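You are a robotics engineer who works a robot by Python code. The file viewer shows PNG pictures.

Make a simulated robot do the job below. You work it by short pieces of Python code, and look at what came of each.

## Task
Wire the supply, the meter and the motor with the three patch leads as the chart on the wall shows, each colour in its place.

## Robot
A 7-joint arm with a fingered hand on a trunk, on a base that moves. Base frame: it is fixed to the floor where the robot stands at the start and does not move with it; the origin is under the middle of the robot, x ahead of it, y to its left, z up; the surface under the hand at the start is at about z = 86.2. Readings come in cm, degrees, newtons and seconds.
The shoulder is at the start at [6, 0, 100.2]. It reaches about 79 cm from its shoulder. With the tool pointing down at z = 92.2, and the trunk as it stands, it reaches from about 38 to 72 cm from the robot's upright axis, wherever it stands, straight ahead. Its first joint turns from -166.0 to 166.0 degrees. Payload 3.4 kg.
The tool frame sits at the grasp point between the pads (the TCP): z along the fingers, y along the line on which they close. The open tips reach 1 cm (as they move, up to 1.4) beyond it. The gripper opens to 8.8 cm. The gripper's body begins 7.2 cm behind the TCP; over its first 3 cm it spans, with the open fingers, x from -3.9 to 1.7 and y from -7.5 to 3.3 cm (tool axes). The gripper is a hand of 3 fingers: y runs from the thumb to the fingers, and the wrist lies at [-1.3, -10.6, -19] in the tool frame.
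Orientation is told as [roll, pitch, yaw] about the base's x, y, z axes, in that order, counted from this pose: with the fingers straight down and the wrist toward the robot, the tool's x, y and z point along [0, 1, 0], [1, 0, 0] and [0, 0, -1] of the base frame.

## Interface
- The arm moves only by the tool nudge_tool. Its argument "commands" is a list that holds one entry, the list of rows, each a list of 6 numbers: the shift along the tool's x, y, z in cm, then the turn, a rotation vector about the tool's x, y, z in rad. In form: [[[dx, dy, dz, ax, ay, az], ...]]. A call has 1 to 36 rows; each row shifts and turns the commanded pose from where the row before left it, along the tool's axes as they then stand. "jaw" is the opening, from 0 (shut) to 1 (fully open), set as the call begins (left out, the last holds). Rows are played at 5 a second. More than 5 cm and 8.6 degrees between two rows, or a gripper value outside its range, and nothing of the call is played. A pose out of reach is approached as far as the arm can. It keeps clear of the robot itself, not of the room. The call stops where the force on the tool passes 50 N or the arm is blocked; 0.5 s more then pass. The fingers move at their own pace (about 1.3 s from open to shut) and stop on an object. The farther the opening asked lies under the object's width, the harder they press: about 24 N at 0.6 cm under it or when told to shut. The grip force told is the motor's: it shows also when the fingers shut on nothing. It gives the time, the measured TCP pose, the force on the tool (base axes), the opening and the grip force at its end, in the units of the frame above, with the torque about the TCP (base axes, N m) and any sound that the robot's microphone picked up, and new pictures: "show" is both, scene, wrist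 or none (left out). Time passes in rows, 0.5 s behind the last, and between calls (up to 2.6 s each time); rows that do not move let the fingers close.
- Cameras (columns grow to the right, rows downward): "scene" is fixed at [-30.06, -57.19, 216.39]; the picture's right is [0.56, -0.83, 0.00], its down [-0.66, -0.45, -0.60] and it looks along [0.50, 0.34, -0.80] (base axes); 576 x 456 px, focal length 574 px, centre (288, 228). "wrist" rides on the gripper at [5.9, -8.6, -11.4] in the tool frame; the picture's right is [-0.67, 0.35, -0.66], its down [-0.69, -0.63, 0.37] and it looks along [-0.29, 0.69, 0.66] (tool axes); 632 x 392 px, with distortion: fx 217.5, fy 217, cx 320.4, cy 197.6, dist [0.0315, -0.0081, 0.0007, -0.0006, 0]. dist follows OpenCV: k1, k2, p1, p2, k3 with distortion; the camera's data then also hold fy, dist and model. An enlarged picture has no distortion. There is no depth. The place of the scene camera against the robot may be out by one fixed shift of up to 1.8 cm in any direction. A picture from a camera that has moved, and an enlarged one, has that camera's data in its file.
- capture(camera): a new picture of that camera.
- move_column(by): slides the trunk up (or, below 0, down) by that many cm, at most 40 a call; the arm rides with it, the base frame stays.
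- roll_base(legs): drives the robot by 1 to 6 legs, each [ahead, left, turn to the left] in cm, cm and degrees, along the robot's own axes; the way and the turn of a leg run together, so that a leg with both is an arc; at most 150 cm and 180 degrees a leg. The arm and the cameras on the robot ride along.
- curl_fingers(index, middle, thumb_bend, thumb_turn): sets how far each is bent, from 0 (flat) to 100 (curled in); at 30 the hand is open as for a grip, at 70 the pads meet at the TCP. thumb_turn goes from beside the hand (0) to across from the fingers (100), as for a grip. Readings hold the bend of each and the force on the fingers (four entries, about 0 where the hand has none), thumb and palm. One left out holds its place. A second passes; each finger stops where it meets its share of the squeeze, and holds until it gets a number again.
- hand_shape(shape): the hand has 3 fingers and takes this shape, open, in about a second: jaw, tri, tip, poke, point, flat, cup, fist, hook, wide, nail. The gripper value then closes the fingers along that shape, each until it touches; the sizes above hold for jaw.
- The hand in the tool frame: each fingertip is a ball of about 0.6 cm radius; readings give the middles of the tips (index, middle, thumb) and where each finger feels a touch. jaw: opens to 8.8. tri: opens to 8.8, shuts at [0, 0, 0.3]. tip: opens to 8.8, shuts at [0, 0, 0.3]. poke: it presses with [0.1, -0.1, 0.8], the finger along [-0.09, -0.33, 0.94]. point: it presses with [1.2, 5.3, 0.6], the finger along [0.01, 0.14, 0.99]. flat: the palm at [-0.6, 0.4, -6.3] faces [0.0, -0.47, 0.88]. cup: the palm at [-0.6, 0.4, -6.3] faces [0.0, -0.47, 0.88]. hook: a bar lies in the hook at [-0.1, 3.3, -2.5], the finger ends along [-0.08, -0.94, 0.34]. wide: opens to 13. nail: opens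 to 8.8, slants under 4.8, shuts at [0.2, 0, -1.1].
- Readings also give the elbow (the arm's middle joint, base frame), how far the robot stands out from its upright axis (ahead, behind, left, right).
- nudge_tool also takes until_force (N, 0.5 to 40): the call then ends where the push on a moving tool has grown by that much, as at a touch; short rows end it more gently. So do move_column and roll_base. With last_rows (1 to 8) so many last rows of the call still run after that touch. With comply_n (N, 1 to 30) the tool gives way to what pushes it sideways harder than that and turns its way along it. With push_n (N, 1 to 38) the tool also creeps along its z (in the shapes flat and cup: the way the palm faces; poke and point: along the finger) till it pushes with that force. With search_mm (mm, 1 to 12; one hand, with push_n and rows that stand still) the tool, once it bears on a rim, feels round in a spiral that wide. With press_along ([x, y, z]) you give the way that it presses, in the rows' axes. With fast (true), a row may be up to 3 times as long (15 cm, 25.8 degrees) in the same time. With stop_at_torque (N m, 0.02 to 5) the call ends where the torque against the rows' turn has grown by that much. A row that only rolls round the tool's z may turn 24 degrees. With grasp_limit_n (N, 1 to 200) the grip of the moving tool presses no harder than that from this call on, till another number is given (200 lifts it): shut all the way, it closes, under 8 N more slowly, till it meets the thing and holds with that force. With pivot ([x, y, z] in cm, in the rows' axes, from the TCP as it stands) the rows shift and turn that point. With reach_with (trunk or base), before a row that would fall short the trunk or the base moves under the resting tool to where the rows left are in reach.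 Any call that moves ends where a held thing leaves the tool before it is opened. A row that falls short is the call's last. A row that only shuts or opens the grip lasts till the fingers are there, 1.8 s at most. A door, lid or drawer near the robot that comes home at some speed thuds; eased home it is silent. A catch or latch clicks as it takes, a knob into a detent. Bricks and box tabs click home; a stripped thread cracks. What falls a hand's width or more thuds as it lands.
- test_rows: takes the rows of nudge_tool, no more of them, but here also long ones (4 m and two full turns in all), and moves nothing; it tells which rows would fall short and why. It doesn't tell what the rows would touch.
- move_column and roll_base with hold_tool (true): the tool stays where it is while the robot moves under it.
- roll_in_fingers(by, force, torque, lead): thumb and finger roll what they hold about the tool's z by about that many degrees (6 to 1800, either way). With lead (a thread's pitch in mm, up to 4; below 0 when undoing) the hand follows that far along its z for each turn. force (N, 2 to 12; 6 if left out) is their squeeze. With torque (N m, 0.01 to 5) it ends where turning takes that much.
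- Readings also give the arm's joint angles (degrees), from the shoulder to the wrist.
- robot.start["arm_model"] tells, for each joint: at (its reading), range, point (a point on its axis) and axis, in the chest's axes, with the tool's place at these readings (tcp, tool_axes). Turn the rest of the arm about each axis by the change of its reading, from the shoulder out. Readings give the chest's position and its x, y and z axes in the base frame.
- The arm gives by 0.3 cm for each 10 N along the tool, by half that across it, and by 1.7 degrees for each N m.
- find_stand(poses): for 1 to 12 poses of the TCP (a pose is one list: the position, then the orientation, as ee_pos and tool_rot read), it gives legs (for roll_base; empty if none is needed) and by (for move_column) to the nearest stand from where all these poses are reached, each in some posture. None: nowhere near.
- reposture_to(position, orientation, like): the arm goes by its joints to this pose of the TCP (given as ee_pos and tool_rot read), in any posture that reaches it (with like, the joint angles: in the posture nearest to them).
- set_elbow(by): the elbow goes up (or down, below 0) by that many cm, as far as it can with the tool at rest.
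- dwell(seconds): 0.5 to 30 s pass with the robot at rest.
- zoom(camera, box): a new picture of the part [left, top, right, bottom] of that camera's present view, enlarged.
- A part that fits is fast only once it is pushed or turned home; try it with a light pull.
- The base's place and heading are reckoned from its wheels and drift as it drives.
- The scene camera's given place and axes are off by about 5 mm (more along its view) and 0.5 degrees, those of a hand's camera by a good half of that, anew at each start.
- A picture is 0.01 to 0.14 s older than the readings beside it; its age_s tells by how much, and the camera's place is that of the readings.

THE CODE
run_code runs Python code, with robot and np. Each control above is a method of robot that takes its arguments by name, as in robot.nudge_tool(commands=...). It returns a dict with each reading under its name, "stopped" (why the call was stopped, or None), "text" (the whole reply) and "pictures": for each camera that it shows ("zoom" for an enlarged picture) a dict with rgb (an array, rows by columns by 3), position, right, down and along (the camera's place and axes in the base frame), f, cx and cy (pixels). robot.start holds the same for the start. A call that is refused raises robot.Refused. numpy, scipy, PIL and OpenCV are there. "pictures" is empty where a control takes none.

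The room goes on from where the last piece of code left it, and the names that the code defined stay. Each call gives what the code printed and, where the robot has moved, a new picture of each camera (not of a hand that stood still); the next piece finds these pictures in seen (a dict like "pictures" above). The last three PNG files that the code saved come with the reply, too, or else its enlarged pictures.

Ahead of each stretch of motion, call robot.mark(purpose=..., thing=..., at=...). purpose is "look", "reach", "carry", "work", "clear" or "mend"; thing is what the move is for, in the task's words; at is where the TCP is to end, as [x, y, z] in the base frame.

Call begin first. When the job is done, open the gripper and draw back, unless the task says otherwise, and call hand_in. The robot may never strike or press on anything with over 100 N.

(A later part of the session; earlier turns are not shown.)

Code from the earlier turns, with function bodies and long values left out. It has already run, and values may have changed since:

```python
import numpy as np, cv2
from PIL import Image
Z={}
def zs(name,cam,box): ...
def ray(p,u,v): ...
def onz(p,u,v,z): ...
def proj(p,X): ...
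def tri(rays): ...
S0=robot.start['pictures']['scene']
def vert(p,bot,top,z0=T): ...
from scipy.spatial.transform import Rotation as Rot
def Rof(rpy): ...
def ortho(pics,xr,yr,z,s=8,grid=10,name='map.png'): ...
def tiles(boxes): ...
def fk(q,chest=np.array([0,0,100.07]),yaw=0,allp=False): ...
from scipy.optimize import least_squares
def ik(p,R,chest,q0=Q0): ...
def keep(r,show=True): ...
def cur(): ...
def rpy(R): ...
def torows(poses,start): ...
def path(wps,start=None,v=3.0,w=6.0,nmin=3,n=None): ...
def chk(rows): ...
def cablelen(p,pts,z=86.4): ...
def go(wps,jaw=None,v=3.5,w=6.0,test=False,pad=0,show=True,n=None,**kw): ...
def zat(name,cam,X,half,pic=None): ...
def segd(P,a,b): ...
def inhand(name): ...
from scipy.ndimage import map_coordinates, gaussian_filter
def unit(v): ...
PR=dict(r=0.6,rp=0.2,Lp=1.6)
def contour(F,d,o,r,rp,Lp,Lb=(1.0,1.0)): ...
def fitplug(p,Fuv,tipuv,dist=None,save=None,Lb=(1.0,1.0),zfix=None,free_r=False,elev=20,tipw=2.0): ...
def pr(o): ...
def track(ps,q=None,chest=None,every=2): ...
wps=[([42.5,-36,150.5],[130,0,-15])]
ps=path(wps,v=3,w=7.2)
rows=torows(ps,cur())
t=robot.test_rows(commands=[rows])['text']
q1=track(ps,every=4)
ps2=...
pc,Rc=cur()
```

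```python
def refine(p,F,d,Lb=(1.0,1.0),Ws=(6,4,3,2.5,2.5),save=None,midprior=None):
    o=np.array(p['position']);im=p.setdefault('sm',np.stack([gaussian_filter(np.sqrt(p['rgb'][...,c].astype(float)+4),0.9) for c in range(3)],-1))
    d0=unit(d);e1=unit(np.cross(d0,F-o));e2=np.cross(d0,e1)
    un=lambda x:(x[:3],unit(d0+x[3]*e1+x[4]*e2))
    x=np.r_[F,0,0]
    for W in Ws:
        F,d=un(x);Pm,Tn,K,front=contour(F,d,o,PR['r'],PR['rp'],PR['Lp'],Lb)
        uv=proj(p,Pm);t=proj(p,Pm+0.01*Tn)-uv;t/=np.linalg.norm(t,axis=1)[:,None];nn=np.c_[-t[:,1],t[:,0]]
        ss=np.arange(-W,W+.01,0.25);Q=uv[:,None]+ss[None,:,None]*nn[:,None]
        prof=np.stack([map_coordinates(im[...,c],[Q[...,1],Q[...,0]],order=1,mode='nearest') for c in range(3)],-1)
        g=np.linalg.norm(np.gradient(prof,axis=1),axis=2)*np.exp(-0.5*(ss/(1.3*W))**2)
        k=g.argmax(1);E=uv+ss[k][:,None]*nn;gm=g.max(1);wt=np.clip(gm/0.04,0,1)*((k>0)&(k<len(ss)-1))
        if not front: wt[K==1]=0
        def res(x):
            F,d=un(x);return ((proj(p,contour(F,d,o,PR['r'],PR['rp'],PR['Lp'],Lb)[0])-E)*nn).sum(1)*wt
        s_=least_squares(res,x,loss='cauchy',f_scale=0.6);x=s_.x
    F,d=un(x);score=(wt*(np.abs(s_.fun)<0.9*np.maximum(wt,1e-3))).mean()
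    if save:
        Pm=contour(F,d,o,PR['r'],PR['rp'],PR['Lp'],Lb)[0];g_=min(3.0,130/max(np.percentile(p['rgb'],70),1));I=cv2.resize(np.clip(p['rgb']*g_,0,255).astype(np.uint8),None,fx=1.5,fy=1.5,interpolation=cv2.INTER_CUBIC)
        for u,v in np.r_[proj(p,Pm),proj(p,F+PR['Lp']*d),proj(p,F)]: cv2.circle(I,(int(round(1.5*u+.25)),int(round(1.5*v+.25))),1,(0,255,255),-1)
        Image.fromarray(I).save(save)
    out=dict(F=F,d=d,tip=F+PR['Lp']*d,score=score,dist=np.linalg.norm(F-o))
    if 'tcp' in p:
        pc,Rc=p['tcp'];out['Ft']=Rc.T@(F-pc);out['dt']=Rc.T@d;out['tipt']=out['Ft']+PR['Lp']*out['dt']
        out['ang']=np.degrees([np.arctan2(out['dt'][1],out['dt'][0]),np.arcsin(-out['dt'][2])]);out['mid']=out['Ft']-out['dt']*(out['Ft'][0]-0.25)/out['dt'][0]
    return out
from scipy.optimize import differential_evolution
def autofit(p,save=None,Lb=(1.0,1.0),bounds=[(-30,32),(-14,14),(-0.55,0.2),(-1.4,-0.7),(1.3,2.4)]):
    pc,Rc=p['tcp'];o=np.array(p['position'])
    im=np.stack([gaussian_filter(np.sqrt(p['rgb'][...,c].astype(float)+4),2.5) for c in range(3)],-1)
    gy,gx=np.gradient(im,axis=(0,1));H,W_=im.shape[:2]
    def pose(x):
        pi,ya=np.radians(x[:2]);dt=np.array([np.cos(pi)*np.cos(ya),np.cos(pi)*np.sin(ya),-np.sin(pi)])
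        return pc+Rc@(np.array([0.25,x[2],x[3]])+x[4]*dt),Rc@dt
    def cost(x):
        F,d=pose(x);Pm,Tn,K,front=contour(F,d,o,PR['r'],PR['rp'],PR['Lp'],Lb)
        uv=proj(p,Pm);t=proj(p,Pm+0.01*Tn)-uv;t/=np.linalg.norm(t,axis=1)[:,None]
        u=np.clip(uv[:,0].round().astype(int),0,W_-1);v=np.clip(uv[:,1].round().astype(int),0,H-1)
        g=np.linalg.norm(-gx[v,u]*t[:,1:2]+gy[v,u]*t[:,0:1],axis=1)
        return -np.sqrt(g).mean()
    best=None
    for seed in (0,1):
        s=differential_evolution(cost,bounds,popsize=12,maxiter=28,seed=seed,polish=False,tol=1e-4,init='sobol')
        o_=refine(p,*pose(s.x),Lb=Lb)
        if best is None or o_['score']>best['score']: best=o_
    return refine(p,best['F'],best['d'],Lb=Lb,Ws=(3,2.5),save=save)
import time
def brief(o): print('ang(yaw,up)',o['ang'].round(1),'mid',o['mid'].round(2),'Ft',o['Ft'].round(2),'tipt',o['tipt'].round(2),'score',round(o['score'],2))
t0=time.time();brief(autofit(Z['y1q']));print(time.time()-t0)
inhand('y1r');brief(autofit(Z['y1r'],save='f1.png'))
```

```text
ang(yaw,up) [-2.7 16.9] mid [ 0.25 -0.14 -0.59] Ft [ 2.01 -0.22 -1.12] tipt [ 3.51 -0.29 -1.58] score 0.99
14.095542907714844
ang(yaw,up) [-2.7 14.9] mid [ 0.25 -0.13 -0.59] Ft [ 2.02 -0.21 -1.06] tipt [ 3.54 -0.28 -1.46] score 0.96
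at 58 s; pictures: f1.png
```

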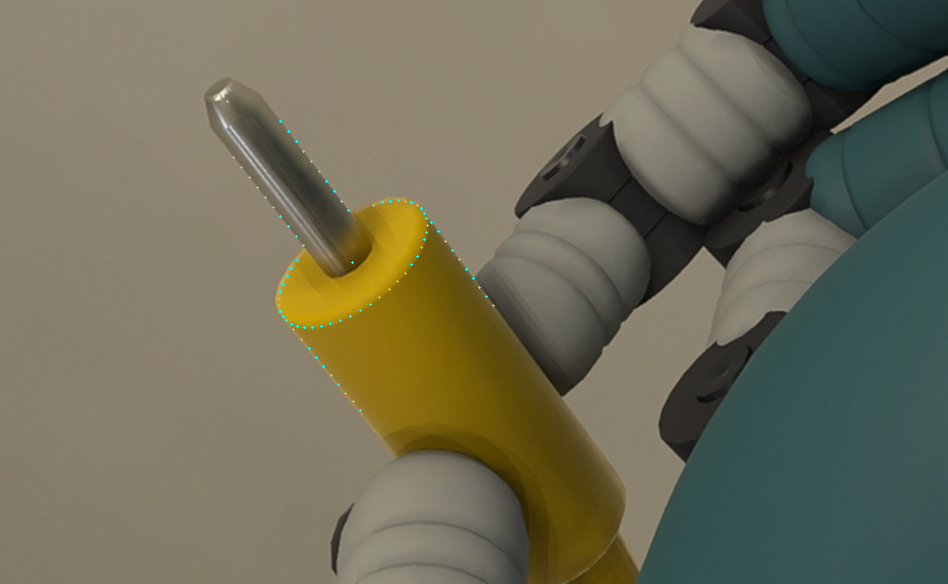

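```python
CC=[];CR=[]
for n,p in Z.items():
    if 'tcp' in p and p['rgb'].shape[1]==632:
        pc,Rc=p['tcp'];c=Rc.T@(p['position']-pc);M=Rc.T@np.array([p['right'],p['down'],p['along']]).T
        CC.append(c);CR.append(M);print(n,c,M[:,2],p['f'],p['cx'],p['cy'],p.get('fy'))
CAMP=np.mean(CC,0);CAMR=Rot.from_matrix(CR).mean().as_matrix();print(CAMP,CAMR.T)
def intool(p):
    q=dict(p);q.update(position=CAMP,right=CAMR[:,0],down=CAMR[:,1],along=CAMR[:,2],tcp=(np.zeros(3),np.eye(3)));return q
def refit(p,prev,**kw):
    q=intool(p);best=None
    for dp in (0,-3,3,-7):
        d_=Rot.from_rotvec([0,np.radians(dp),0]).apply(prev['dt']);F_=prev['mid']+d_*np.linalg.norm(prev['Ft']-prev['mid'])
        o_=refine(q,F_,d_,Ws=(12,8,5,3,2.5))
        if best is None or o_['score']>best['score']: best=o_
    return refine(q,best['F'],best['d'],Ws=(3,2.5),**kw)
for n,Fuv,tuv in [('y1k',(216,176),(112,74)),('y1l',(241,156),(166,28)),('y1m',(257,154),(197,24)),('y1n',(255,160),(184,36)),('y1o',(250,162),(176,38)),('y1r',(235,175),(146,60))]:
    q=intool(Z[n]);o_=fitplug(q,Fuv,tuv,dist=13.6);o_=refine(q,o_['F'],o_['d']);print(n,end=' ');brief(o_)
PL=o_
```

```text
y1a [  5.865  -8.524 -11.432] [-0.287  0.694  0.66 ] 852.6 529.8 -79.0 None
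y1b [  5.865  -8.524 -11.432] [-0.287  0.694  0.66 ] 1157.1 741.9 -401.0 None
y1c [  5.953  -8.392 -11.491] [-0.284  0.694  0.661] 1132.3 410.9 -23.0 None
y1d [  5.886  -8.508 -11.442] [-0.285  0.694  0.661] 1229.5 441.5 -30.3 None
y1e [  5.936  -8.428 -11.473] [-0.285  0.695  0.66 ] 1283.2 511.6 27.3 None
y1f [  5.924  -8.467 -11.532] [-0.284  0.696  0.66 ] 1286.3 971.4 -101.2 None
y1h [  5.944  -8.547 -11.416] [-0.285  0.696  0.659] 985.7 407.3 3.2 None
y1i [  5.908  -8.497 -11.614] [-0.282  0.695  0.662] 1147.0 338.6 8.4 None
y1j [  5.9    -8.506 -11.599] [-0.282  0.695  0.661] 1131.1 333.4 13.6 None
y1k [  5.925  -8.48  -11.609] [-0.284  0.695  0.661] 1283.2 347.5 74.4 None
y1l [  5.959  -8.571 -11.632] [-0.287  0.693  0.661] 1283.2 347.5 74.4 None
y1m [  5.959  -8.578 -11.626] [-0.287  0.694  0.66 ] 1283.2 347.5 74.4 None
y1n [  5.833  -8.608 -11.414] [-0.286  0.694  0.661] 1283.2 347.5 74.4 None
y1o [  5.909  -8.425 -11.569] [-0.286  0.693  0.661] 1283.2 347.5 74.4 None
y1p [  5.922  -8.42  -11.584] [-0.286  0.693  0.662] 1283.2 347.5 74.4 None
y1q [  5.872  -8.624 -11.286] [-0.287  0.694  0.661] 1283.2 347.5 74.4 None
y1r [  5.878  -8.63  -11.297] [-0.287  0.694  0.661] 1283.2 347.5 74.4 None
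[  5.908  -8.513 -11.497] [[-0.67   0.348 -0.655]
 [-0.685 -0.63   0.366]
 [-0.285  0.694  0.661]]
y1k ang(yaw,up) [-0.2 -1.5] mid [ 0.25  0.01 -0.96] Ft [ 2.12  0.01 -0.91] tipt [ 3.69 -0.   -0.87] score 0.88
y1l ang(yaw,up) [ 5.9 14.4] mid [ 0.25 -0.18 -0.94] Ft [ 2.22  0.03 -1.45] tipt [ 3.73  0.18 -1.84] score 0.85
y1m ang(yaw,up) [ 5.  22.1] mid [ 0.25 -0.11 -0.85] Ft [ 2.13  0.05 -1.62] tipt [ 3.58  0.18 -2.21] score 0.89
y1n ang(yaw,up) [ 1.3 20. ] mid [ 0.25 -0.03 -0.88] Ft [ 2.06  0.01 -1.54] tipt [ 3.54  0.05 -2.07] score 0.94
y1o ang(yaw,up) [ 0.7 19.5] mid [ 0.25  0.05 -0.77] Ft [ 2.05  0.08 -1.41] tipt [ 3.53  0.09 -1.93] score 0.91
y1r ang(yaw,up) [-2.8 14.9] mid [ 0.25 -0.   -0.78] Ft [ 2.07 -0.09 -1.26] tipt [ 3.59 -0.16 -1.67] score 0.96
at 58 s; pictures: none, as the robot has not moved
```

```python
r=keep(robot.nudge_tool(commands=[[[0]*6]*10],grasp_limit_n=2.4))
for i in range(5):
    PL=refit(inhand('y1s'),PL,save='f1.png');brief(PL)
    if PL['ang'][1]<2 or PL['score']<0.6 or i==4: break
    r=keep(robot.dwell(seconds=2.5),False)
```

```text
{'t': 62.7, 'stopped': None, 'ee_pos': [51.12, 13.58, 147.01], 'tool_rot': [120.1, -0.2, -18.3], 'force': [0.0, -0.8, 0.0], 'wrist_torque': [-0.01, 0.02, 0.04], 'finger_gap': 0.78, 'grasp_force': 2.3, 'finger forces': [2.7, 0.0, 0.0, 0.0, 2.9, 0.1], 'fingertips': [[0.31, 0.76, -0.98], [-0.69, -0.32, -4.38], [0.27, -1.28, -1.16]], 'joint angles': [40.2, -6.5, 19.4, 83.9, 113.1, 49.9, 15.1], 'elbow': [8.23, 12.26, 126.39], 'robot x, y, heading': [1.42, 11.7, 0.1], 'chest position': [1.34, 11.47, 100.16]}
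['mean force: [0.09, 0.3, -0.23]', 'touch: [[0.3, 0.44, -1.16], -, [0.22, -0.75, -1.13]]', "joints allow a turn about the tool's z of: [60.0, -120.0]"]
ang(yaw,up) [-0.5 11. ] mid [ 0.25  0.04 -0.8 ] Ft [ 2.09  0.02 -1.16] tipt [ 3.63  0.   -1.46] score 0.95
['mean force: [0.15, -0.02, -0.37]', 'touch: [[0.29, 0.43, -1.14], -, [0.17, -0.75, -1.11]]']
ang(yaw,up) [-0.5 11.1] mid [ 0.25  0.04 -0.8 ] Ft [ 2.08  0.02 -1.16] tipt [ 3.62  0.01 -1.46] score 0.94
['mean force: [0.07, -0.17, -0.19]', 'touch: [[0.3, 0.42, -1.09], -, [0.17, -0.84, -1.04]]']
ang(yaw,up) [-0.5 11. ] mid [ 0.25  0.04 -0.8 ] Ft [ 2.09  0.02 -1.16] tipt [ 3.63  0.01 -1.46] score 0.95
['mean force: [-0.02, 0.06, -0.22]', 'touch: [[0.29, 0.35, -1.05], -, [0.19, -0.7, -1.12]]']
ang(yaw,up) [-0.6 11.1] mid [ 0.25  0.03 -0.8 ] Ft [ 2.09  0.02 -1.16] tipt [ 3.63  0.   -1.46] score 0.95
['mean force: [-0.05, 0.24, -0.4]', 'touch: [[0.35, 0.4, -1.06], -, [0.12, -0.79, -1.11]]']
ang(yaw,up) [-0.6 11.1] mid [ 0.25  0.04 -0.8 ] Ft [ 2.09  0.02 -1.16] tipt [ 3.63  0.   -1.46] score 0.95
at 73 s; pictures: scene, wrist, f1.png
```

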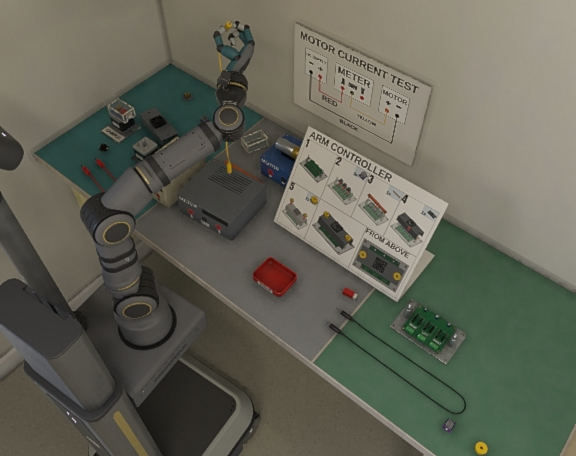

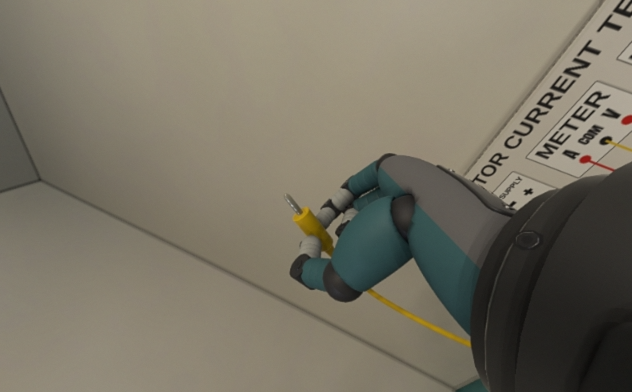

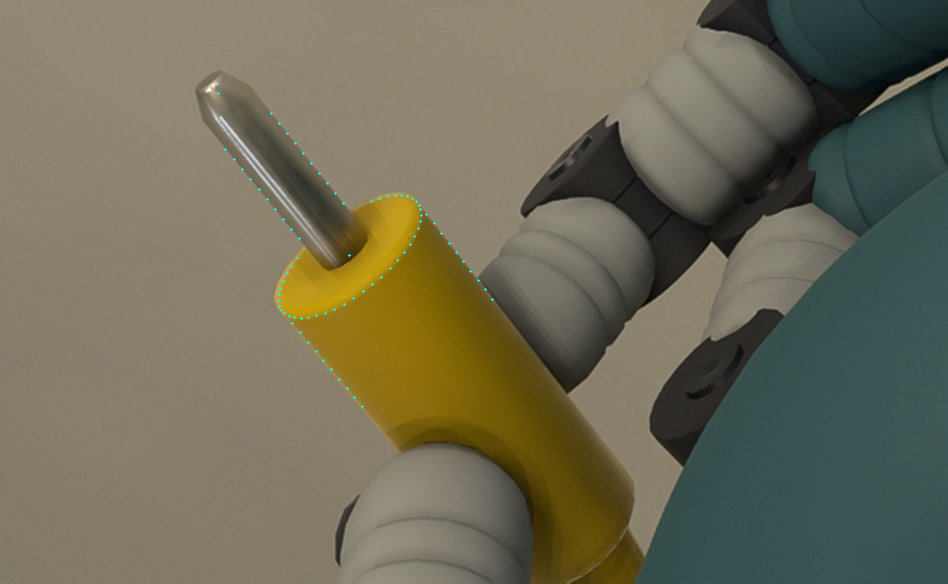

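```python
pc,Rc=cur()
u,v=proj(S0,pc+Rc@np.array([1.5,0,-1.2]))[0];print(u,v)
z=zs('y1ss','scene',[int(u)-24,max(0,int(v)-19),int(u)+24,max(0,int(v)-19)+38]);print(z['f'])
print(proj(z,np.array([pc+Rc@PL['Ft'],pc+Rc@PL['tipt'],pc+Rc@np.array([0.25,-0.2,-1.07])])))
zs('hang','scene',[170,110,290,205])
Image.fromarray(cv2.resize(Z['y1ss']['rgb'][130:330,170:420],None,fx=4,fy=4,interpolation=cv2.INTER_CUBIC)).save('a.png')
Image.fromarray(Z['hang']['rgb']).save('b.png')
```

```text
229.07715102672893 21.939932123441622
6889.5
[[296.125 218.586]
 [323.825 184.733]
 [260.885 275.983]]
at 73 s; pictures: a.png, b.png
```

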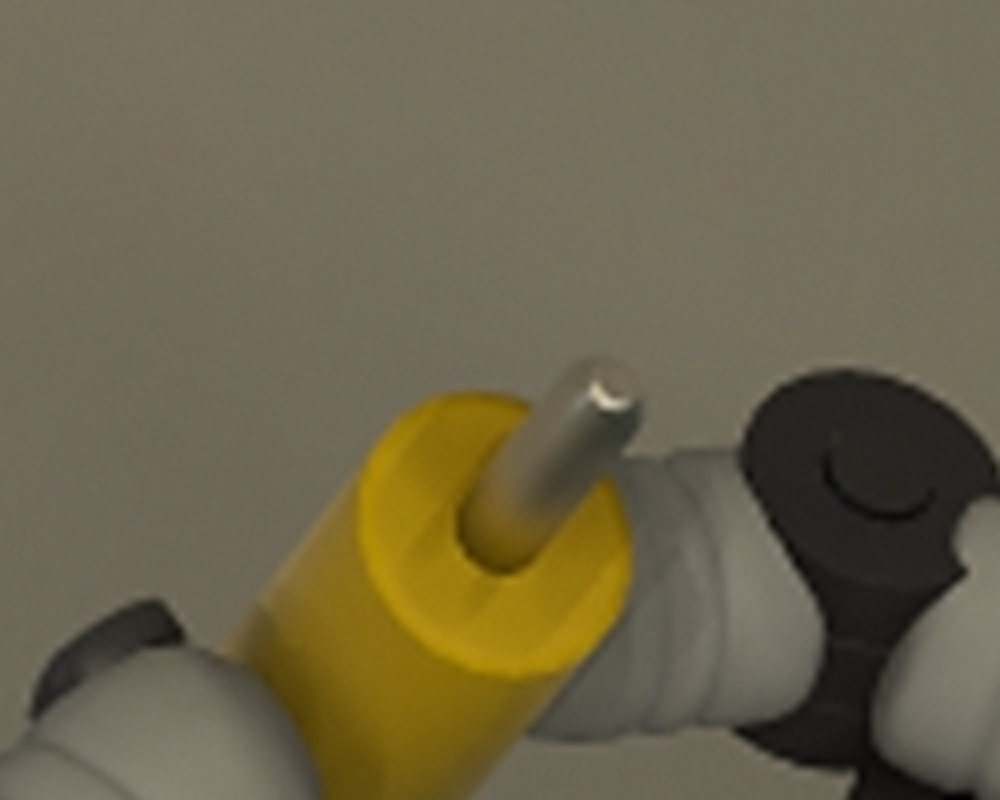

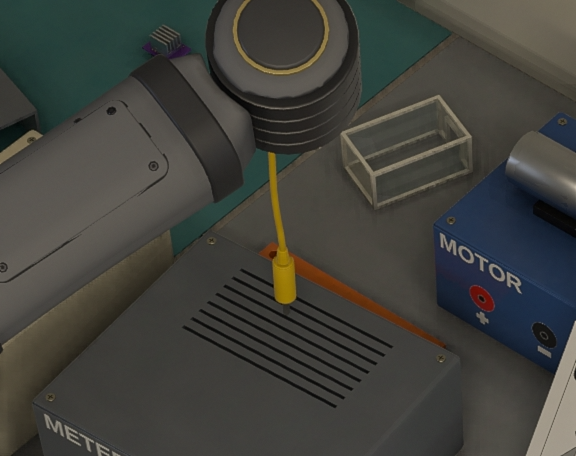

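```python
for z in (96,97,98): print(onz(Z['hang'],286,316,z))
wps=[([51,13.5,144],[116,0,-19]),([47,13,138.5],[102,0,-25]),([39,10.5,126],[72,0,-45]),([32,8.5,108],[33,0,-72])]
ps=path(wps,v=2.2,w=4.5);rows=torows(ps,cur());chk(rows)
t=robot.test_rows(commands=[rows])['text'];print(t)
if t.startswith('every row'):
    robot.mark(purpose='carry',thing='yellow lead, first plug',at=[32,8.5,108])
    r=keep(robot.nudge_tool(commands=[rows],grasp_limit_n=10))
    inhand('y1t')
    zat('c1','wrist',[39.8,17.7,91],70)
    zs('ytop','scene',[170,150,290,245])
```

```text
[51.753 17.954 96.   ]
[51.073 17.33  97.   ]
[50.393 16.706 98.   ]
rows 26 max step 2.09 max turn 4.8
every row is in reach
fingertips at the last pose, as now bent (base frame): [[31.7, 7.6, 109.0], [28.9, 7.8, 111.3], [30.9, 9.6, 109.1]]
{'t': 79.1, 'stopped': None, 'ee_pos': [31.85, 8.45, 107.92], 'tool_rot': [32.9, 0.0, -71.7], 'force': [0.3, -0.3, -0.5], 'wrist_torque': [0.0, -0.01, 0.02], 'finger_gap': 0.62, 'grasp_force': 10.3, 'finger forces': [8.9, 0.1, 0.1, 0.0, 8.8, 0.1], 'fingertips': [[0.41, 0.8, -1.17], [-0.74, -0.15, -4.99], [0.4, -1.23, -1.1]], 'joint angles': [75.6, -82.8, 25.5, 142.1, 45.9, 72.1, 25.9], 'elbow': [2.38, 36.46, 106.55], 'robot x, y, heading': [1.42, 11.7, 0.1], 'chest position': [1.31, 11.52, 100.18]}
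['touch: [[0.49, 0.46, -1.12], -, [0.4, -0.81, -1.09]]', "joints allow a turn about the tool's z of: [150.0, 0.0]"]
at 79 s; pictures: scene, wrist, 137_zoom.png, 139_zoom.png, 140_zoom.png
```

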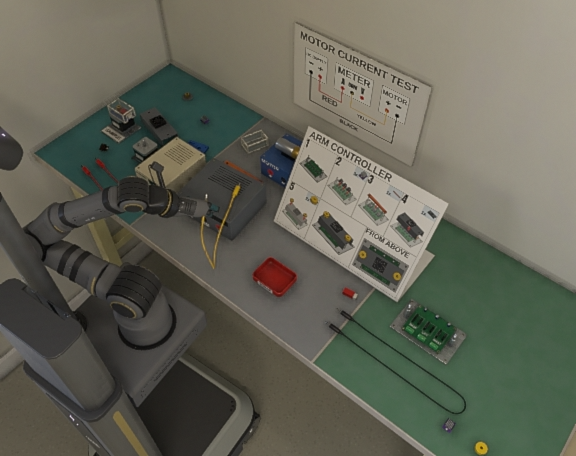

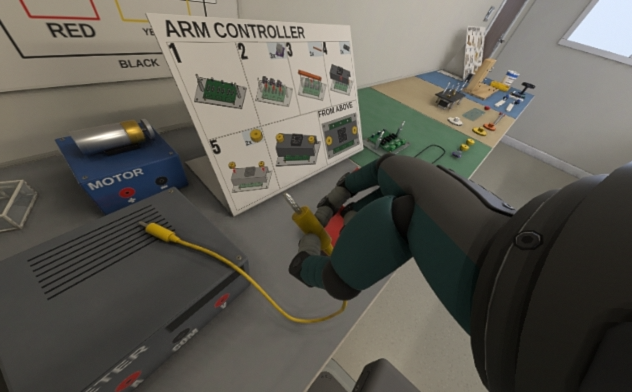

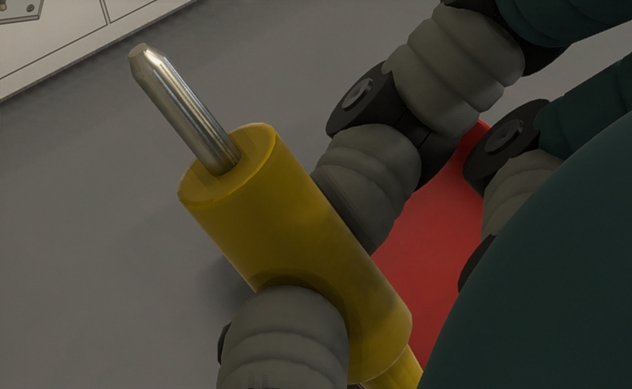

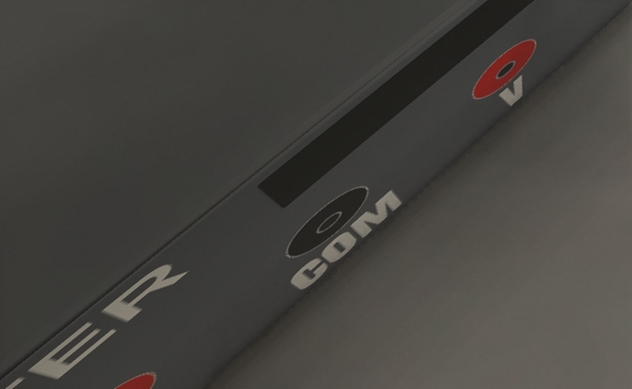

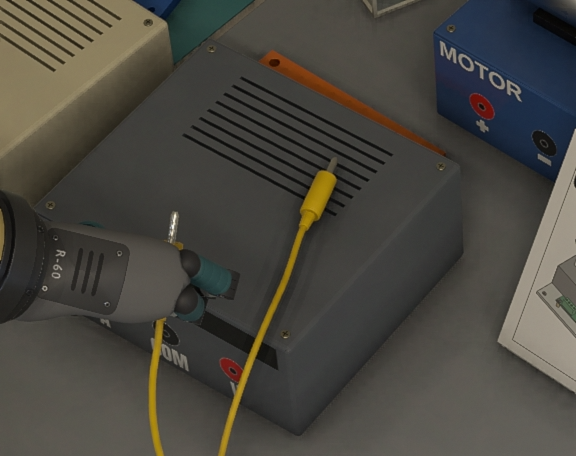

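```python
wfull=robot.capture(camera='wrist')['pictures']['wrist']
LM=dict(A=[39.8,22.6,90],COM=[39.8,17.7,90],V=[39.8,12.9,90],Mp=[64.3,12,90],Mm=[63.6,7.4,90],Sp=[39.2,34.7,90],Sm=[39.6,39.3,90],
        sFR=[40.9,9.5,94.3],sFL=[40.8,26,94.3],sBR=[55.5,9.5,94.3],sBL=[55.4,26,94.3])
VIEW={}
def shots(tag,names,half=53):
    wfull=robot.capture(camera='wrist')['pictures']['wrist'];out={}
    for n in names:
        u,v=proj(wfull,np.array(LM[n],float))[0]
        if 6<u<626 and 6<v<386: out[n]=zat(tag+n,'wrist',LM[n],half,wfull)
    VIEW[tag]=out;return out
def sheet(items,name,half=70,sc=2.0,cols=4):
    T_=[]
    for lab,p,uv in items:
        u,v=np.round(uv).astype(int);I=np.pad(p['rgb'],((half,half),(half,half),(0,0)))
        u=min(max(u,0),p['rgb'].shape[1]);v=min(max(v,0),p['rgb'].shape[0])
        I=I[v:v+2*half,u:u+2*half];I=cv2.resize(np.clip(I*1.7,0,255).astype(np.uint8),None,fx=sc,fy=sc,interpolation=cv2.INTER_CUBIC)
        c=((uv[0]-u+half+.5)*sc-.5,(uv[1]-v+half+.5)*sc-.5)
        cv2.drawMarker(I,(int(round(c[0])),int(round(c[1]))),(0,255,255),cv2.MARKER_CROSS,9,1);cv2.putText(I,'%s %.0f,%.0f'%(lab,uv[0],uv[1]),(3,14),0,0.45,(255,255,0),1);T_.append(I)
    while len(T_)%cols: T_.append(np.zeros_like(T_[0]))
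    Image.fromarray(np.vstack([np.hstack(T_[i:i+cols]) for i in range(0,len(T_),cols)])).save(name)
v1=shots('v1',list(LM))
sheet([(n,p,proj(p,np.array(LM[n],float))[0]) for n,p in v1.items()],'a.png')
PL=refit(Z['y1t'],PL);brief(PL)
```

```text
ang(yaw,up) [-0.9 12.2] mid [ 0.25 -0.03 -0.84] Ft [ 2.21 -0.06 -1.26] tipt [ 3.75 -0.09 -1.59] score 0.86
at 79 s; pictures: a.png
```

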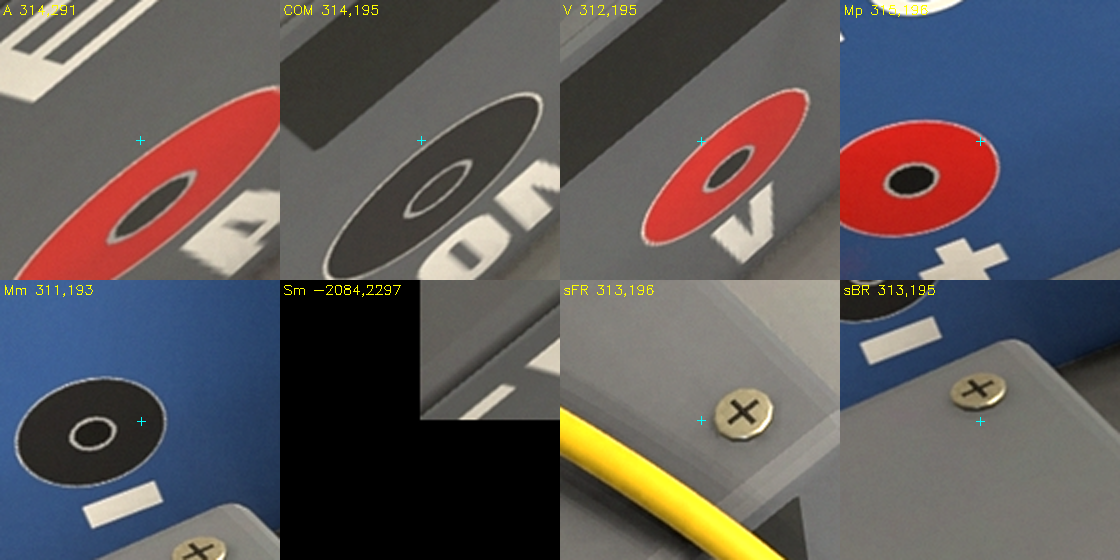

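```python
from scipy.optimize import minimize
def symc(p,uv,rad,search=3):
    im=np.stack([gaussian_filter(p['rgb'][...,c].astype(float),0.7) for c in range(3)],-1)
    g=np.mgrid[-rad:rad+1,-rad:rad+1].reshape(2,-1).T.astype(float);g=g[(np.linalg.norm(g,axis=1)<=rad)&(g[:,0]>=0)]
    def c(x):
        a_=np.stack([map_coordinates(im[...,k],[x[1]+g[:,1],x[0]+g[:,0]],order=1,mode='nearest') for k in range(3)],1)
        b_=np.stack([map_coordinates(im[...,k],[x[1]-g[:,1],x[0]-g[:,0]],order=1,mode='nearest') for k in range(3)],1)
        return ((a_-b_)**2).mean()/(np.r_[a_,b_].var(0).mean()+4)
    cand=[np.array(uv,float)+[i,j] for i in np.arange(-search,search+.1,1) for j in np.arange(-search,search+.1,1)]
    x0=min(cand,key=c);s=minimize(c,x0,method='Nelder-Mead',options=dict(xatol=0.03,initial_simplex=[x0,x0+[.5,0],x0+[0,.5]]))
    return s.x
OBS=[]  # (view, name, pic, uv)
def add(view,name,p,uv,search=3):
    X=np.array(LM[name],float);rad=int(max(5,0.42*p['f']/np.linalg.norm(X-p['position'])))
    uv=symc(p,uv,rad,search);OBS[:]=[o for o in OBS if not(o[0]==view and o[1]==name)];OBS.append((view,name,p,uv));return (view+name,p,uv)
it=[]
for n,(tx,ty) in dict(A=(152,206),COM=(158,189),V=(169,168),Mp=(72,180),Mm=(93,153),sFR=(184,133),sBR=(138,110)).items():
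    p=v1[n];uv=np.round(proj(p,np.array(LM[n],float))[0])+(np.array([tx,ty])-140)/2;it.append(add('v1',n,p,uv))
for n,uv in dict(A=(113,220),COM=(195,266),V=(279,314),sFR=(345,268),sFL=(52,106),sBR=(539,58)).items(): it.append(add('scene',n,Z['met1'],uv))
it.append(add('scene','sBL',Z['ytop'],(212,47)))
for n,uv in dict(Mp=(192,307),Mm=(277,357)).items(): it.append(add('scene',n,Z['mot'],uv))
for n,uv in dict(Sp=(229,293),Sm=(133,226)).items(): it.append(add('scene',n,Z['sup'],uv))
for n,uv in dict(Mp=(457,138),Mm=(500,186),V=(125,223),COM=(31,149),sFR=(199,208),sBR=(421,150)).items(): it.append(add('w0',n,Z['wr'],uv))
sheet(it,'a.png',half=30,sc=3,cols=6)
```

```text
at 79 s; pictures: a.png
```

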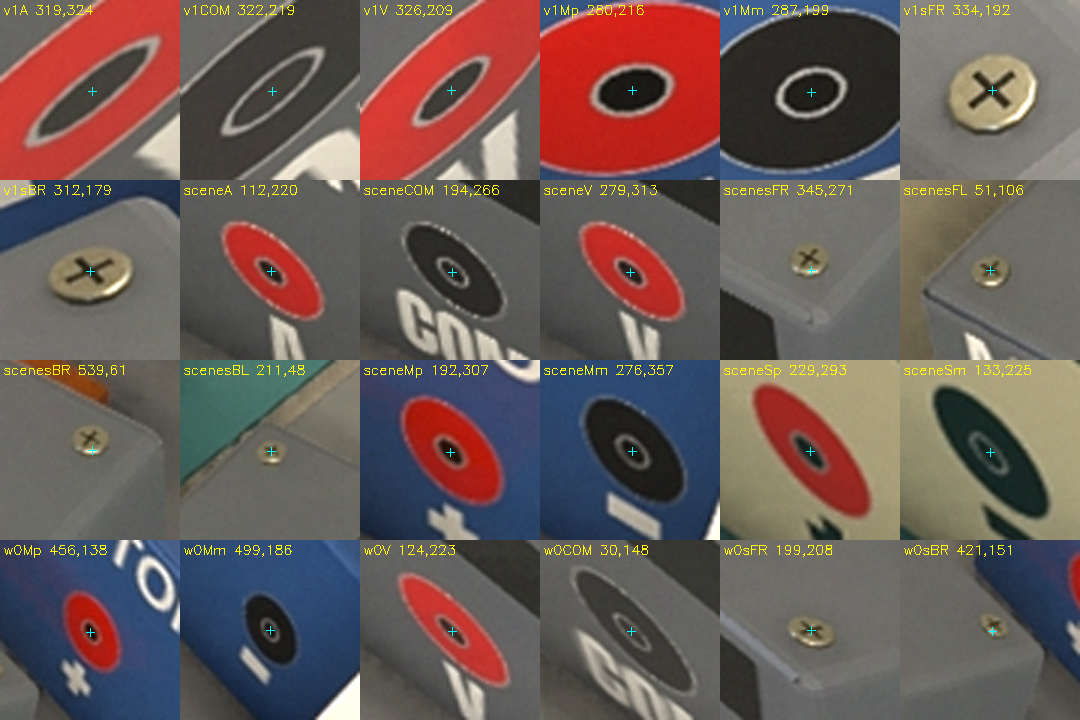

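```python
def setobs(view,name,p,uv): OBS[:]=[o for o in OBS if not(o[0]==view and o[1]==name)];OBS.append((view,name,p,np.array(uv,float)))
setobs('scene','sFR',Z['met1'],(344.6,267.2));setobs('scene','sBR',Z['met1'],(538.6,57.6));setobs('w0','sBR',Z['wr'],(421.2,149.3))
# yellow plug tip that lay still during the first approach (calibration only)
LM['yt']=[65.6,-42.7,86.8]
setobs('wA','yt',Z['w_y'],(200,86));setobs('y1a','yt',Z['y1b'],(98,52));setobs('scene','yt',Z['yel'],(42,127))
LM['yt2']=[70.4,-43.4,86.8]
setobs('wA','yt2',Z['w_y'],(242,68));setobs('y1a','yt2',Z['y1a'],(224,56));setobs('y1c','yt2',Z['y1c'],(148,55));setobs('scene','yt2',Z['yel'],(94,70))
LM['bt']=[32.8,-26.7,86.8];LM['bt2']=[37.6,-27.2,86.8]
setobs('w0','bt',Z['w3'],(208,265));setobs('w0','bt2',Z['w3'],(275,178));setobs('scene','bt',Z['s3'],(115,329));setobs('scene','bt2',Z['s3'],(195,238))
STAND=dict(w0=0,wA=1,y1a=1,y1c=1)
def axes(p): return np.array([p['right'],p['down'],p['along']]).T
def BA(verbose=True):
    views=sorted({o[0] for o in OBS}-{'scene'});names=sorted({o[1] for o in OBS})
    base={}
    for v in views:
        ps_=[o[2] for o in OBS if o[0]==v];Rw=Rot.from_matrix([axes(p) for p in ps_]).mean().as_matrix();pw=np.mean([p['position'] for p in ps_],0)
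        Rt=Rw@CAMR.T;pt=pw-Rt@CAMP
        if 'tcp' in ps_[0]: pt=(pt+ps_[0]['tcp'][0])/2
        base[v]=(pt,Rt)
    nv=len(views)
    def unpack(x): return x[:6],x[6:12],x[12:18].reshape(2,3),x[18:18+6*nv].reshape(nv,6),x[18+6*nv:].reshape(-1,3)
    rv=lambda a:Rot.from_rotvec(np.radians(a)).as_matrix()
    def res(x,split=False):
        w,s,st,vn,X=unpack(x);cams={}
        cams['scene']=(S0['position']+s[:3],rv(s[3:])@axes(S0))
        for i,v in enumerate(views):
            pt,Rt=base[v];pt=pt+vn[i,:3];Rt=rv(vn[i,3:])@Rt
            if v in STAND:
                a_=st[STAND[v]];Rz=rv([0,0,a_[2]]);pt=Rz@pt+[a_[0],a_[1],0];Rt=Rz@Rt
            cams[v]=(pt+Rt@(CAMP+w[:3]),Rt@rv(w[3:])@CAMR)
        rr=[]
        for v,n,p,uv in OBS:
            c=cams[v][1].T@(X[names.index(n)]-cams[v][0]);sg=1.5 if n[:2] in('yt','bt') else 0.6
            rr.append((np.array([p['cx'],p['cy']])+p['f']*c[:2]/c[2]-uv)/sg)
        g=lambda n:X[names.index(n)]
        pri=[w[:3]/0.3,w[3:]/0.3,s[:3]/1.2,s[3:]/0.5,(st/[0.6,0.6,0.5]).ravel(),(vn/[.06,.06,.06,.12,.12,.12]).ravel(),(w[1:3]-[-0.18,-0.26])/0.12,
             np.array([g('A')[2]-g('COM')[2],g('V')[2]-g('COM')[2],g('Mp')[2]-g('Mm')[2],g('Sp')[2]-g('Sm')[2],g('sFR')[2]-g('sBR')[2],g('sFL')[2]-g('sFR')[2],g('sBL')[2]-g('sFR')[2]])/0.01,
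             (g('A')+g('V')-2*g('COM'))/0.01,np.array([g(n)[2]-86.8 for n in('yt','yt2','bt','bt2')])/0.1,
             np.concatenate([(g(n)-LM0[n])/5 for n in names])]
        if split: return rr,cams
        return np.concatenate([np.concatenate(rr)]+[np.ravel(a_) for a_ in pri])
    x0=np.r_[np.zeros(18+6*nv),np.ravel([LM[n] for n in names])]
    s_=least_squares(res,x0,loss='soft_l1',f_scale=2);w,s,st,vn,X=unpack(s_.x)
    sd=np.sqrt(np.diag(np.linalg.inv(s_.jac.T@s_.jac)));sX=sd[18+6*nv:].reshape(-1,3)
    rr,cams=res(s_.x,True)
    for n,x_ in zip(names,X): LM[n]=x_
    CAL.update(p=CAMP+w[:3],R=rv(w[3:])@CAMR,scene=cams['scene'],cams=cams,noise=dict(zip(views,vn)))
    if verbose:
        print('wrist',w,'+-',sd[:6]);print('scene',s,'stands',st.ravel())
        for n,x_,e in zip(names,X,sX):
            if n[0] in 'ACVMS': print(n,x_,e)
        print('worst',sorted([(round(float(np.abs(a_).max()),1),o[0],o[1]) for a_,o in zip(rr,OBS)])[-4:])
CAL={};LM0={k:np.array(v,float) for k,v in LM.items()}
BA()
def facedir(a_,b_): v=LM[a_]-LM[b_];return -np.degrees(np.arctan2(v[0],v[1])),np.linalg.norm(v)
print(facedir('A','V'),facedir('Mp','Mm'),facedir('Sm','Sp'),facedir('sFL','sFR'),LM['sFR'],LM['sBR'])
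```

```text
wrist [-0.163 -0.164 -0.142  0.062  0.256  0.042] +- [0.193 0.109 0.109 0.12  0.153 0.171]
scene [-0.262  0.101  1.04  -0.198 -0.077  0.065] stands [-0.106  0.115 -0.137  0.081 -0.526 -0.25 ]
A [39.303 22.954 89.663] [0.194 0.155 0.192]
COM [39.338 17.954 89.662] [0.186 0.15  0.192]
Mm [64.198  8.016 89.656] [0.203 0.17  0.193]
Mp [64.55  13.002 89.656] [0.21  0.167 0.193]
Sm [38.986 39.673 89.792] [1.435 1.983 2.614]
Sp [38.527 34.696 89.792] [1.423 1.881 2.614]
V [39.373 12.954 89.662] [0.179 0.15  0.191]
worst [(0.5, 'scene', 'yt2'), (0.5, 'w0', 'sFR'), (0.6, 'scene', 'yt'), (0.8, 'w0', 'sBR')]
(np.float64(0.40281562445501584), np.float64(10.000384727915586)) (np.float64(-4.035512572631982), np.float64(4.9990258524616635)) (np.float64(-5.264368199497398), np.float64(4.997303049790298)) (np.float64(0.395022962973894), np.float64(17.23935525446172)) [40.337  9.349 94.738] [55.522  9.458 94.738]
at 79 s; pictures: none, as the robot has not moved
```

```python
def calpic(p):
    q=dict(p);q.update(position=CAL['p'],right=CAL['R'][:,0],down=CAL['R'][:,1],along=CAL['R'][:,2],tcp=(np.zeros(3),np.eye(3)));return q
intool=calpic
PL=refit(Z['y1t'],PL);brief(PL)
FACE=dict(A=0.4,COM=0.4,Mp=-4.0,Mm=-4.0,Sp=-5.3,Sm=-5.3)
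def nrm(n): a_=np.radians(FACE[n]);return np.array([np.cos(a_),np.sin(a_),0])
def tippose(n,stand,lean,pl,off=(0,0,0),dyaw=None):
    dyaw=pl['ang'][0] if dyaw is None else dyaw
    R=Rof([lean,0,-90+FACE[n]+dyaw]);return LM[n]-stand*nrm(n)+np.array(off)-R@pl['tipt'],R
p2,R2=tippose('COM',6.0,-7,PL,off=(0,0,0.5));print(p2,rpy(R2),R2@PL['dt'])
wps=[([29.6,14,96],[8,0,-84]),(p2,R2)]
ps=path(wps,v=2.5,w=5.5);rows=torows(ps,cur());chk(rows)
full=ps+path([tippose('COM',-1.6,-2,PL)],start=ps[-1])
print(robot.test_rows(commands=[torows(full,cur())])['text'])
q=track(full,every=3)
```

```text
ang(yaw,up) [-0.8 12.5] mid [ 0.25 -0.22 -0.97] Ft [ 2.09 -0.24 -1.38] tipt [ 3.62 -0.26 -1.72] score 0.86
[29.53  17.676 88.898] [ -7.      0.    -90.419] [0.995 0.007 0.095]
rows 11 max step 2.39 max turn 5.0
would fall short: row 2, 3, 4, 5, 6, 7, 8, 9, 10, 11 (row 2: the arm would meet the robot's body; short by 0.7 cm and 1.0 degrees; another posture of the arm reaches the last pose; with reach_with the robot looks for a place from which the rows are in reach)
fingertips at the last pose, as now bent (base frame): [[37.5, 17.0, 89.2], [36.6, 18.0, 93.0], [37.6, 19.0, 89.2]]
0 [ 32.   9. 107.] [ 75. -84.  27. 143.  45.  72.  28.] 0.0 elbow [  2.  37. 106.]
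3 [ 30.  11. 102.] [ 61. -84.  40. 144.  32.  72.  48.] 0.01 elbow [ -3.  35. 106.]
6 [30. 14. 95.] [ 61. -84.  59. 141.  33.  79.  59.] 0.0 elbow [ -3.  35. 105.]
9 [30. 17. 90.] [ 67. -82.  75. 133.  38.  86.  65.] 0.0 elbow [  0.  36. 105.]
12 [32. 18. 89.] [ 72. -82.  78. 129.  40.  84.  67.] 0.0 elbow [  3.  37. 105.]
15 [37. 18. 88.] [ 82. -82.  81. 121.  43.  81.  68.] 0.0 elbow [  7.  37. 104.]
at 79 s; pictures: scene, wrist
```

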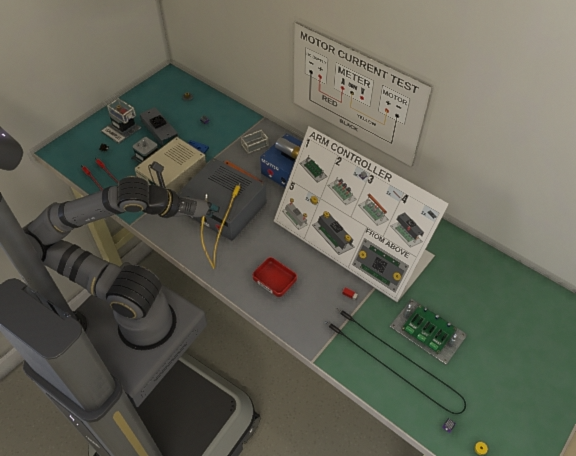

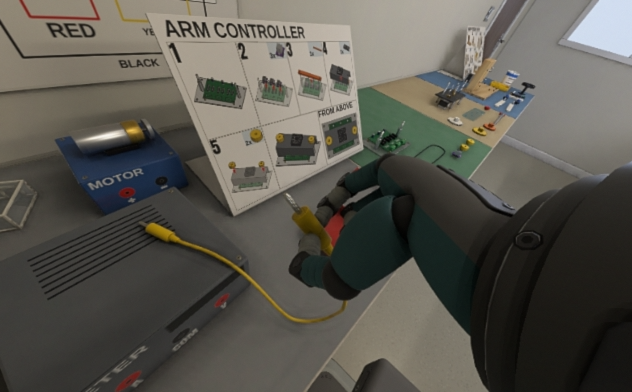

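```python
for st_,wps in [(6.0,[([32.5,11,102],[5,0,-82])]),(6.0,[([33,10,104],[5,0,-78]),([31,15,94],[-6,0,-88])]),(5.0,[([33,11,103],[3,0,-82])]),(5.0,[([33.5,9.5,105],[10,0,-76]),([32,14,95],[-6,0,-87])])]:
    p2,R2=tippose('COM',st_,-7,PL,off=(0,0,0.5))
    ps=path(wps+[(p2,R2)],v=2.5,w=5.5)
    full=ps+path([tippose('COM',-1.6,-2,PL)],start=ps[-1])
    print(len(ps),robot.test_rows(commands=[torows(full,cur())])['text'].split('\n')[0])
```

```text
14 would fall short: row 14 (row 14: the arm would meet the robot's body; short by 0.6 cm and 0.0 degrees; another posture of the arm reaches the last pose; with reach_with the robot looks for a place from which the rows are in reach)
15 would fall short: row 15 (row 15: the arm would meet the robot's body; short by 0.8 cm and 0.0 degrees; another posture of the arm reaches the last pose; with reach_with the robot looks for a place from which the rows are in reach)
15 every row is in reach
14 every row is in reach
at 79 s; pictures: scene, wrist
```

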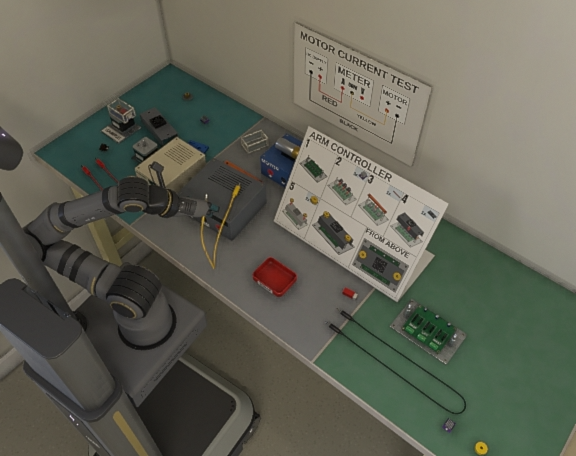

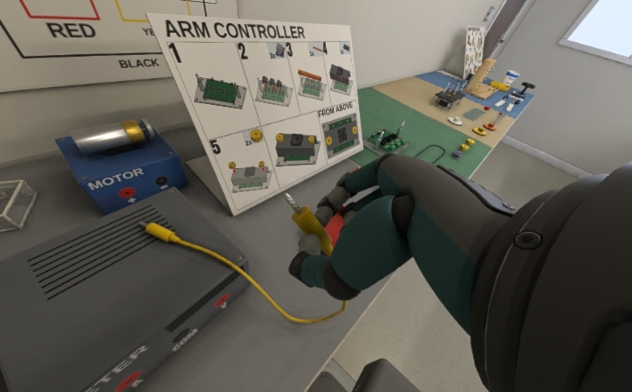

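```python
robot.mark(purpose='carry',thing='yellow lead, first plug',at=[float(x) for x in p2])
r=keep(robot.nudge_tool(commands=[torows(ps,cur())]))
PL=refit(inhand('y1u'),PL,save='f1.png');brief(PL)
v2=shots('v2',['A','COM','V','sFR','sFL','sBR','sBL','Mp'])
def cproj(p,X):
    Rt=axes(p)@CAMR.T;pt=p['position']-Rt@CAMP;q=dict(p);M=Rt@CAL['R'];q.update(position=pt+Rt@CAL['p'],right=M[:,0],down=M[:,1],along=M[:,2]);return proj(q,X)
sheet([(n,p,cproj(p,LM[n])[0]) for n,p in v2.items()],'a.png')
zs('s','scene',[170,175,266,251]);Image.fromarray(Z['s']['rgb']).save('b.png')
```

```text
{'t': 82.5, 'stopped': None, 'ee_pos': [30.36, 17.7, 89.06], 'tool_rot': [-7.0, -0.1, -90.2], 'force': [0.0, 0.2, 0.1], 'wrist_torque': [0.04, -0.03, -0.01], 'finger_gap': 0.63, 'grasp_force': 10.2, 'finger forces': [9.5, 0.0, 0.0, 0.0, 9.6, 0.1], 'fingertips': [[0.2, 0.75, -1.1], [-0.74, -0.15, -4.99], [0.56, -1.14, -1.11]], 'joint angles': [67.6, -72.0, 79.5, 130.7, 32.1, 80.9, 73.0], 'elbow': [1.14, 35.37, 108.81], 'robot x, y, heading': [1.42, 11.7, 0.1], 'chest position': [1.46, 11.5, 100.35]}
['touch: [[0.38, 0.41, -1.13], -, [0.43, -0.85, -1.12]]', "joints allow a turn about the tool's z of: [120.0, 0.0]"]
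ang(yaw,up) [ 2.7 12.5] mid [ 0.25 -0.12 -0.93] Ft [ 2.13 -0.03 -1.35] tipt [ 3.67  0.04 -1.69] score 0.45
at 82 s; pictures: scene, wrist, f1.png, a.png, b.png
```

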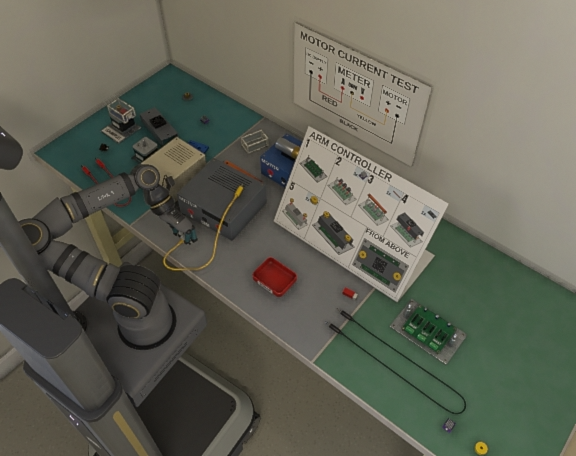

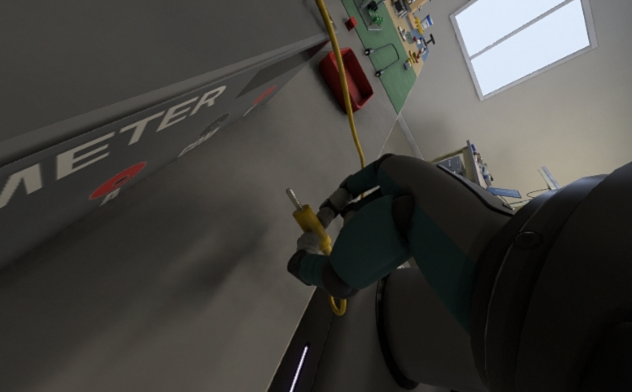

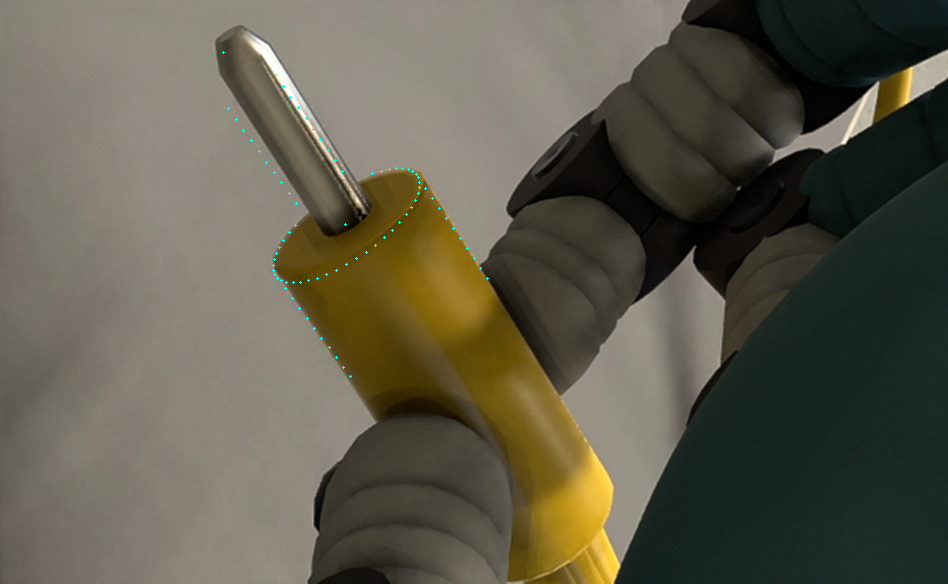

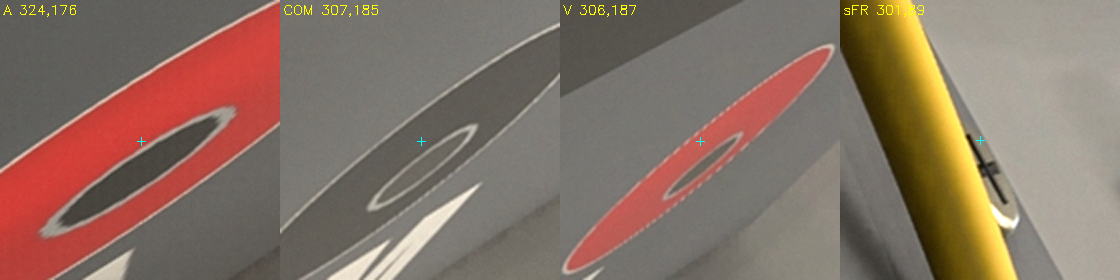

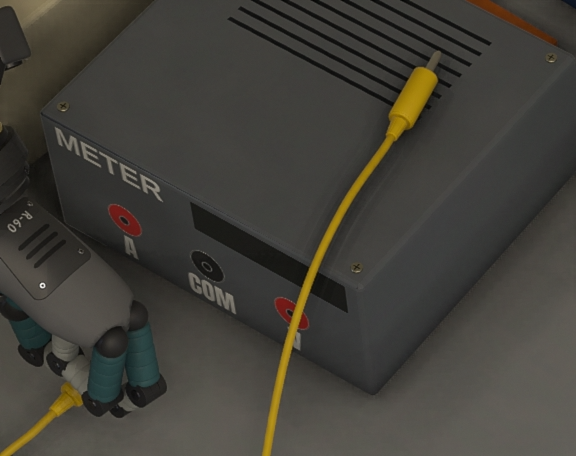

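```python
PR.update(r=0.62,Lp=1.6)
it=[]
for n,(tx,ty) in dict(A=(139,172),COM=(143,167),V=(143,166)).items():
    p=v2[n];uv=np.round(cproj(p,LM[n])[0])+(np.array([tx,ty])-140)/2;it.append(add('v2',n,p,uv,search=2))
BA()
print('view noise',CAL['noise']['v2'])
PL=fitplug(calpic(Z['y1u']),(230,150.5),(154.5,23.5),dist=13.4,Lb=(1.0,1.0),save='f1.png');pr(PL)
sheet(it,'a.png',half=60,sc=2,cols=3)
```

```text
wrist [-0.123 -0.174 -0.144  0.033  0.262  0.051] +- [0.135 0.103 0.088 0.103 0.135 0.152]
scene [-0.238  0.131  0.995 -0.18  -0.079  0.047] stands [-0.09   0.11  -0.15   0.076 -0.527 -0.253]
A [39.323 22.957 89.712] [0.134 0.115 0.107]
COM [39.348 17.96  89.711] [0.133 0.115 0.106]
Mm [64.192  8.019 89.707] [0.173 0.137 0.121]
Mp [64.545 13.002 89.708] [0.173 0.136 0.122]
Sm [39.021 39.688 89.822] [1.425 1.981 2.61 ]
Sp [38.56  34.712 89.822] [1.415 1.88  2.61 ]
V [39.39  12.965 89.709] [0.133 0.117 0.105]
worst [(0.6, 'scene', 'yt'), (0.8, 'v2', 'V'), (0.8, 'w0', 'sBR'), (1.2, 'v2', 'COM')]
view noise [ 0.009  0.    -0.003 -0.035  0.002  0.009]
{'F': array([ 2.202, -0.082, -1.429]), 'd': array([ 0.975,  0.089, -0.202]), 'tip': array([ 3.762,  0.061, -1.752]), 'r': np.float64(0.62), 'rp': np.float64(0.157), 'rms': np.float64(1.173), 'dist': np.float64(13.827), 'Ft': array([ 2.202, -0.082, -1.429]), 'dt': array([ 0.975,  0.089, -0.202]), 'tipt': array([ 3.762,  0.061, -1.752]), 'ang': array([ 5.215, 11.674]), 'mid': array([ 0.25 , -0.26 , -1.024])}
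at 82 s; pictures: f1.png, a.png
```

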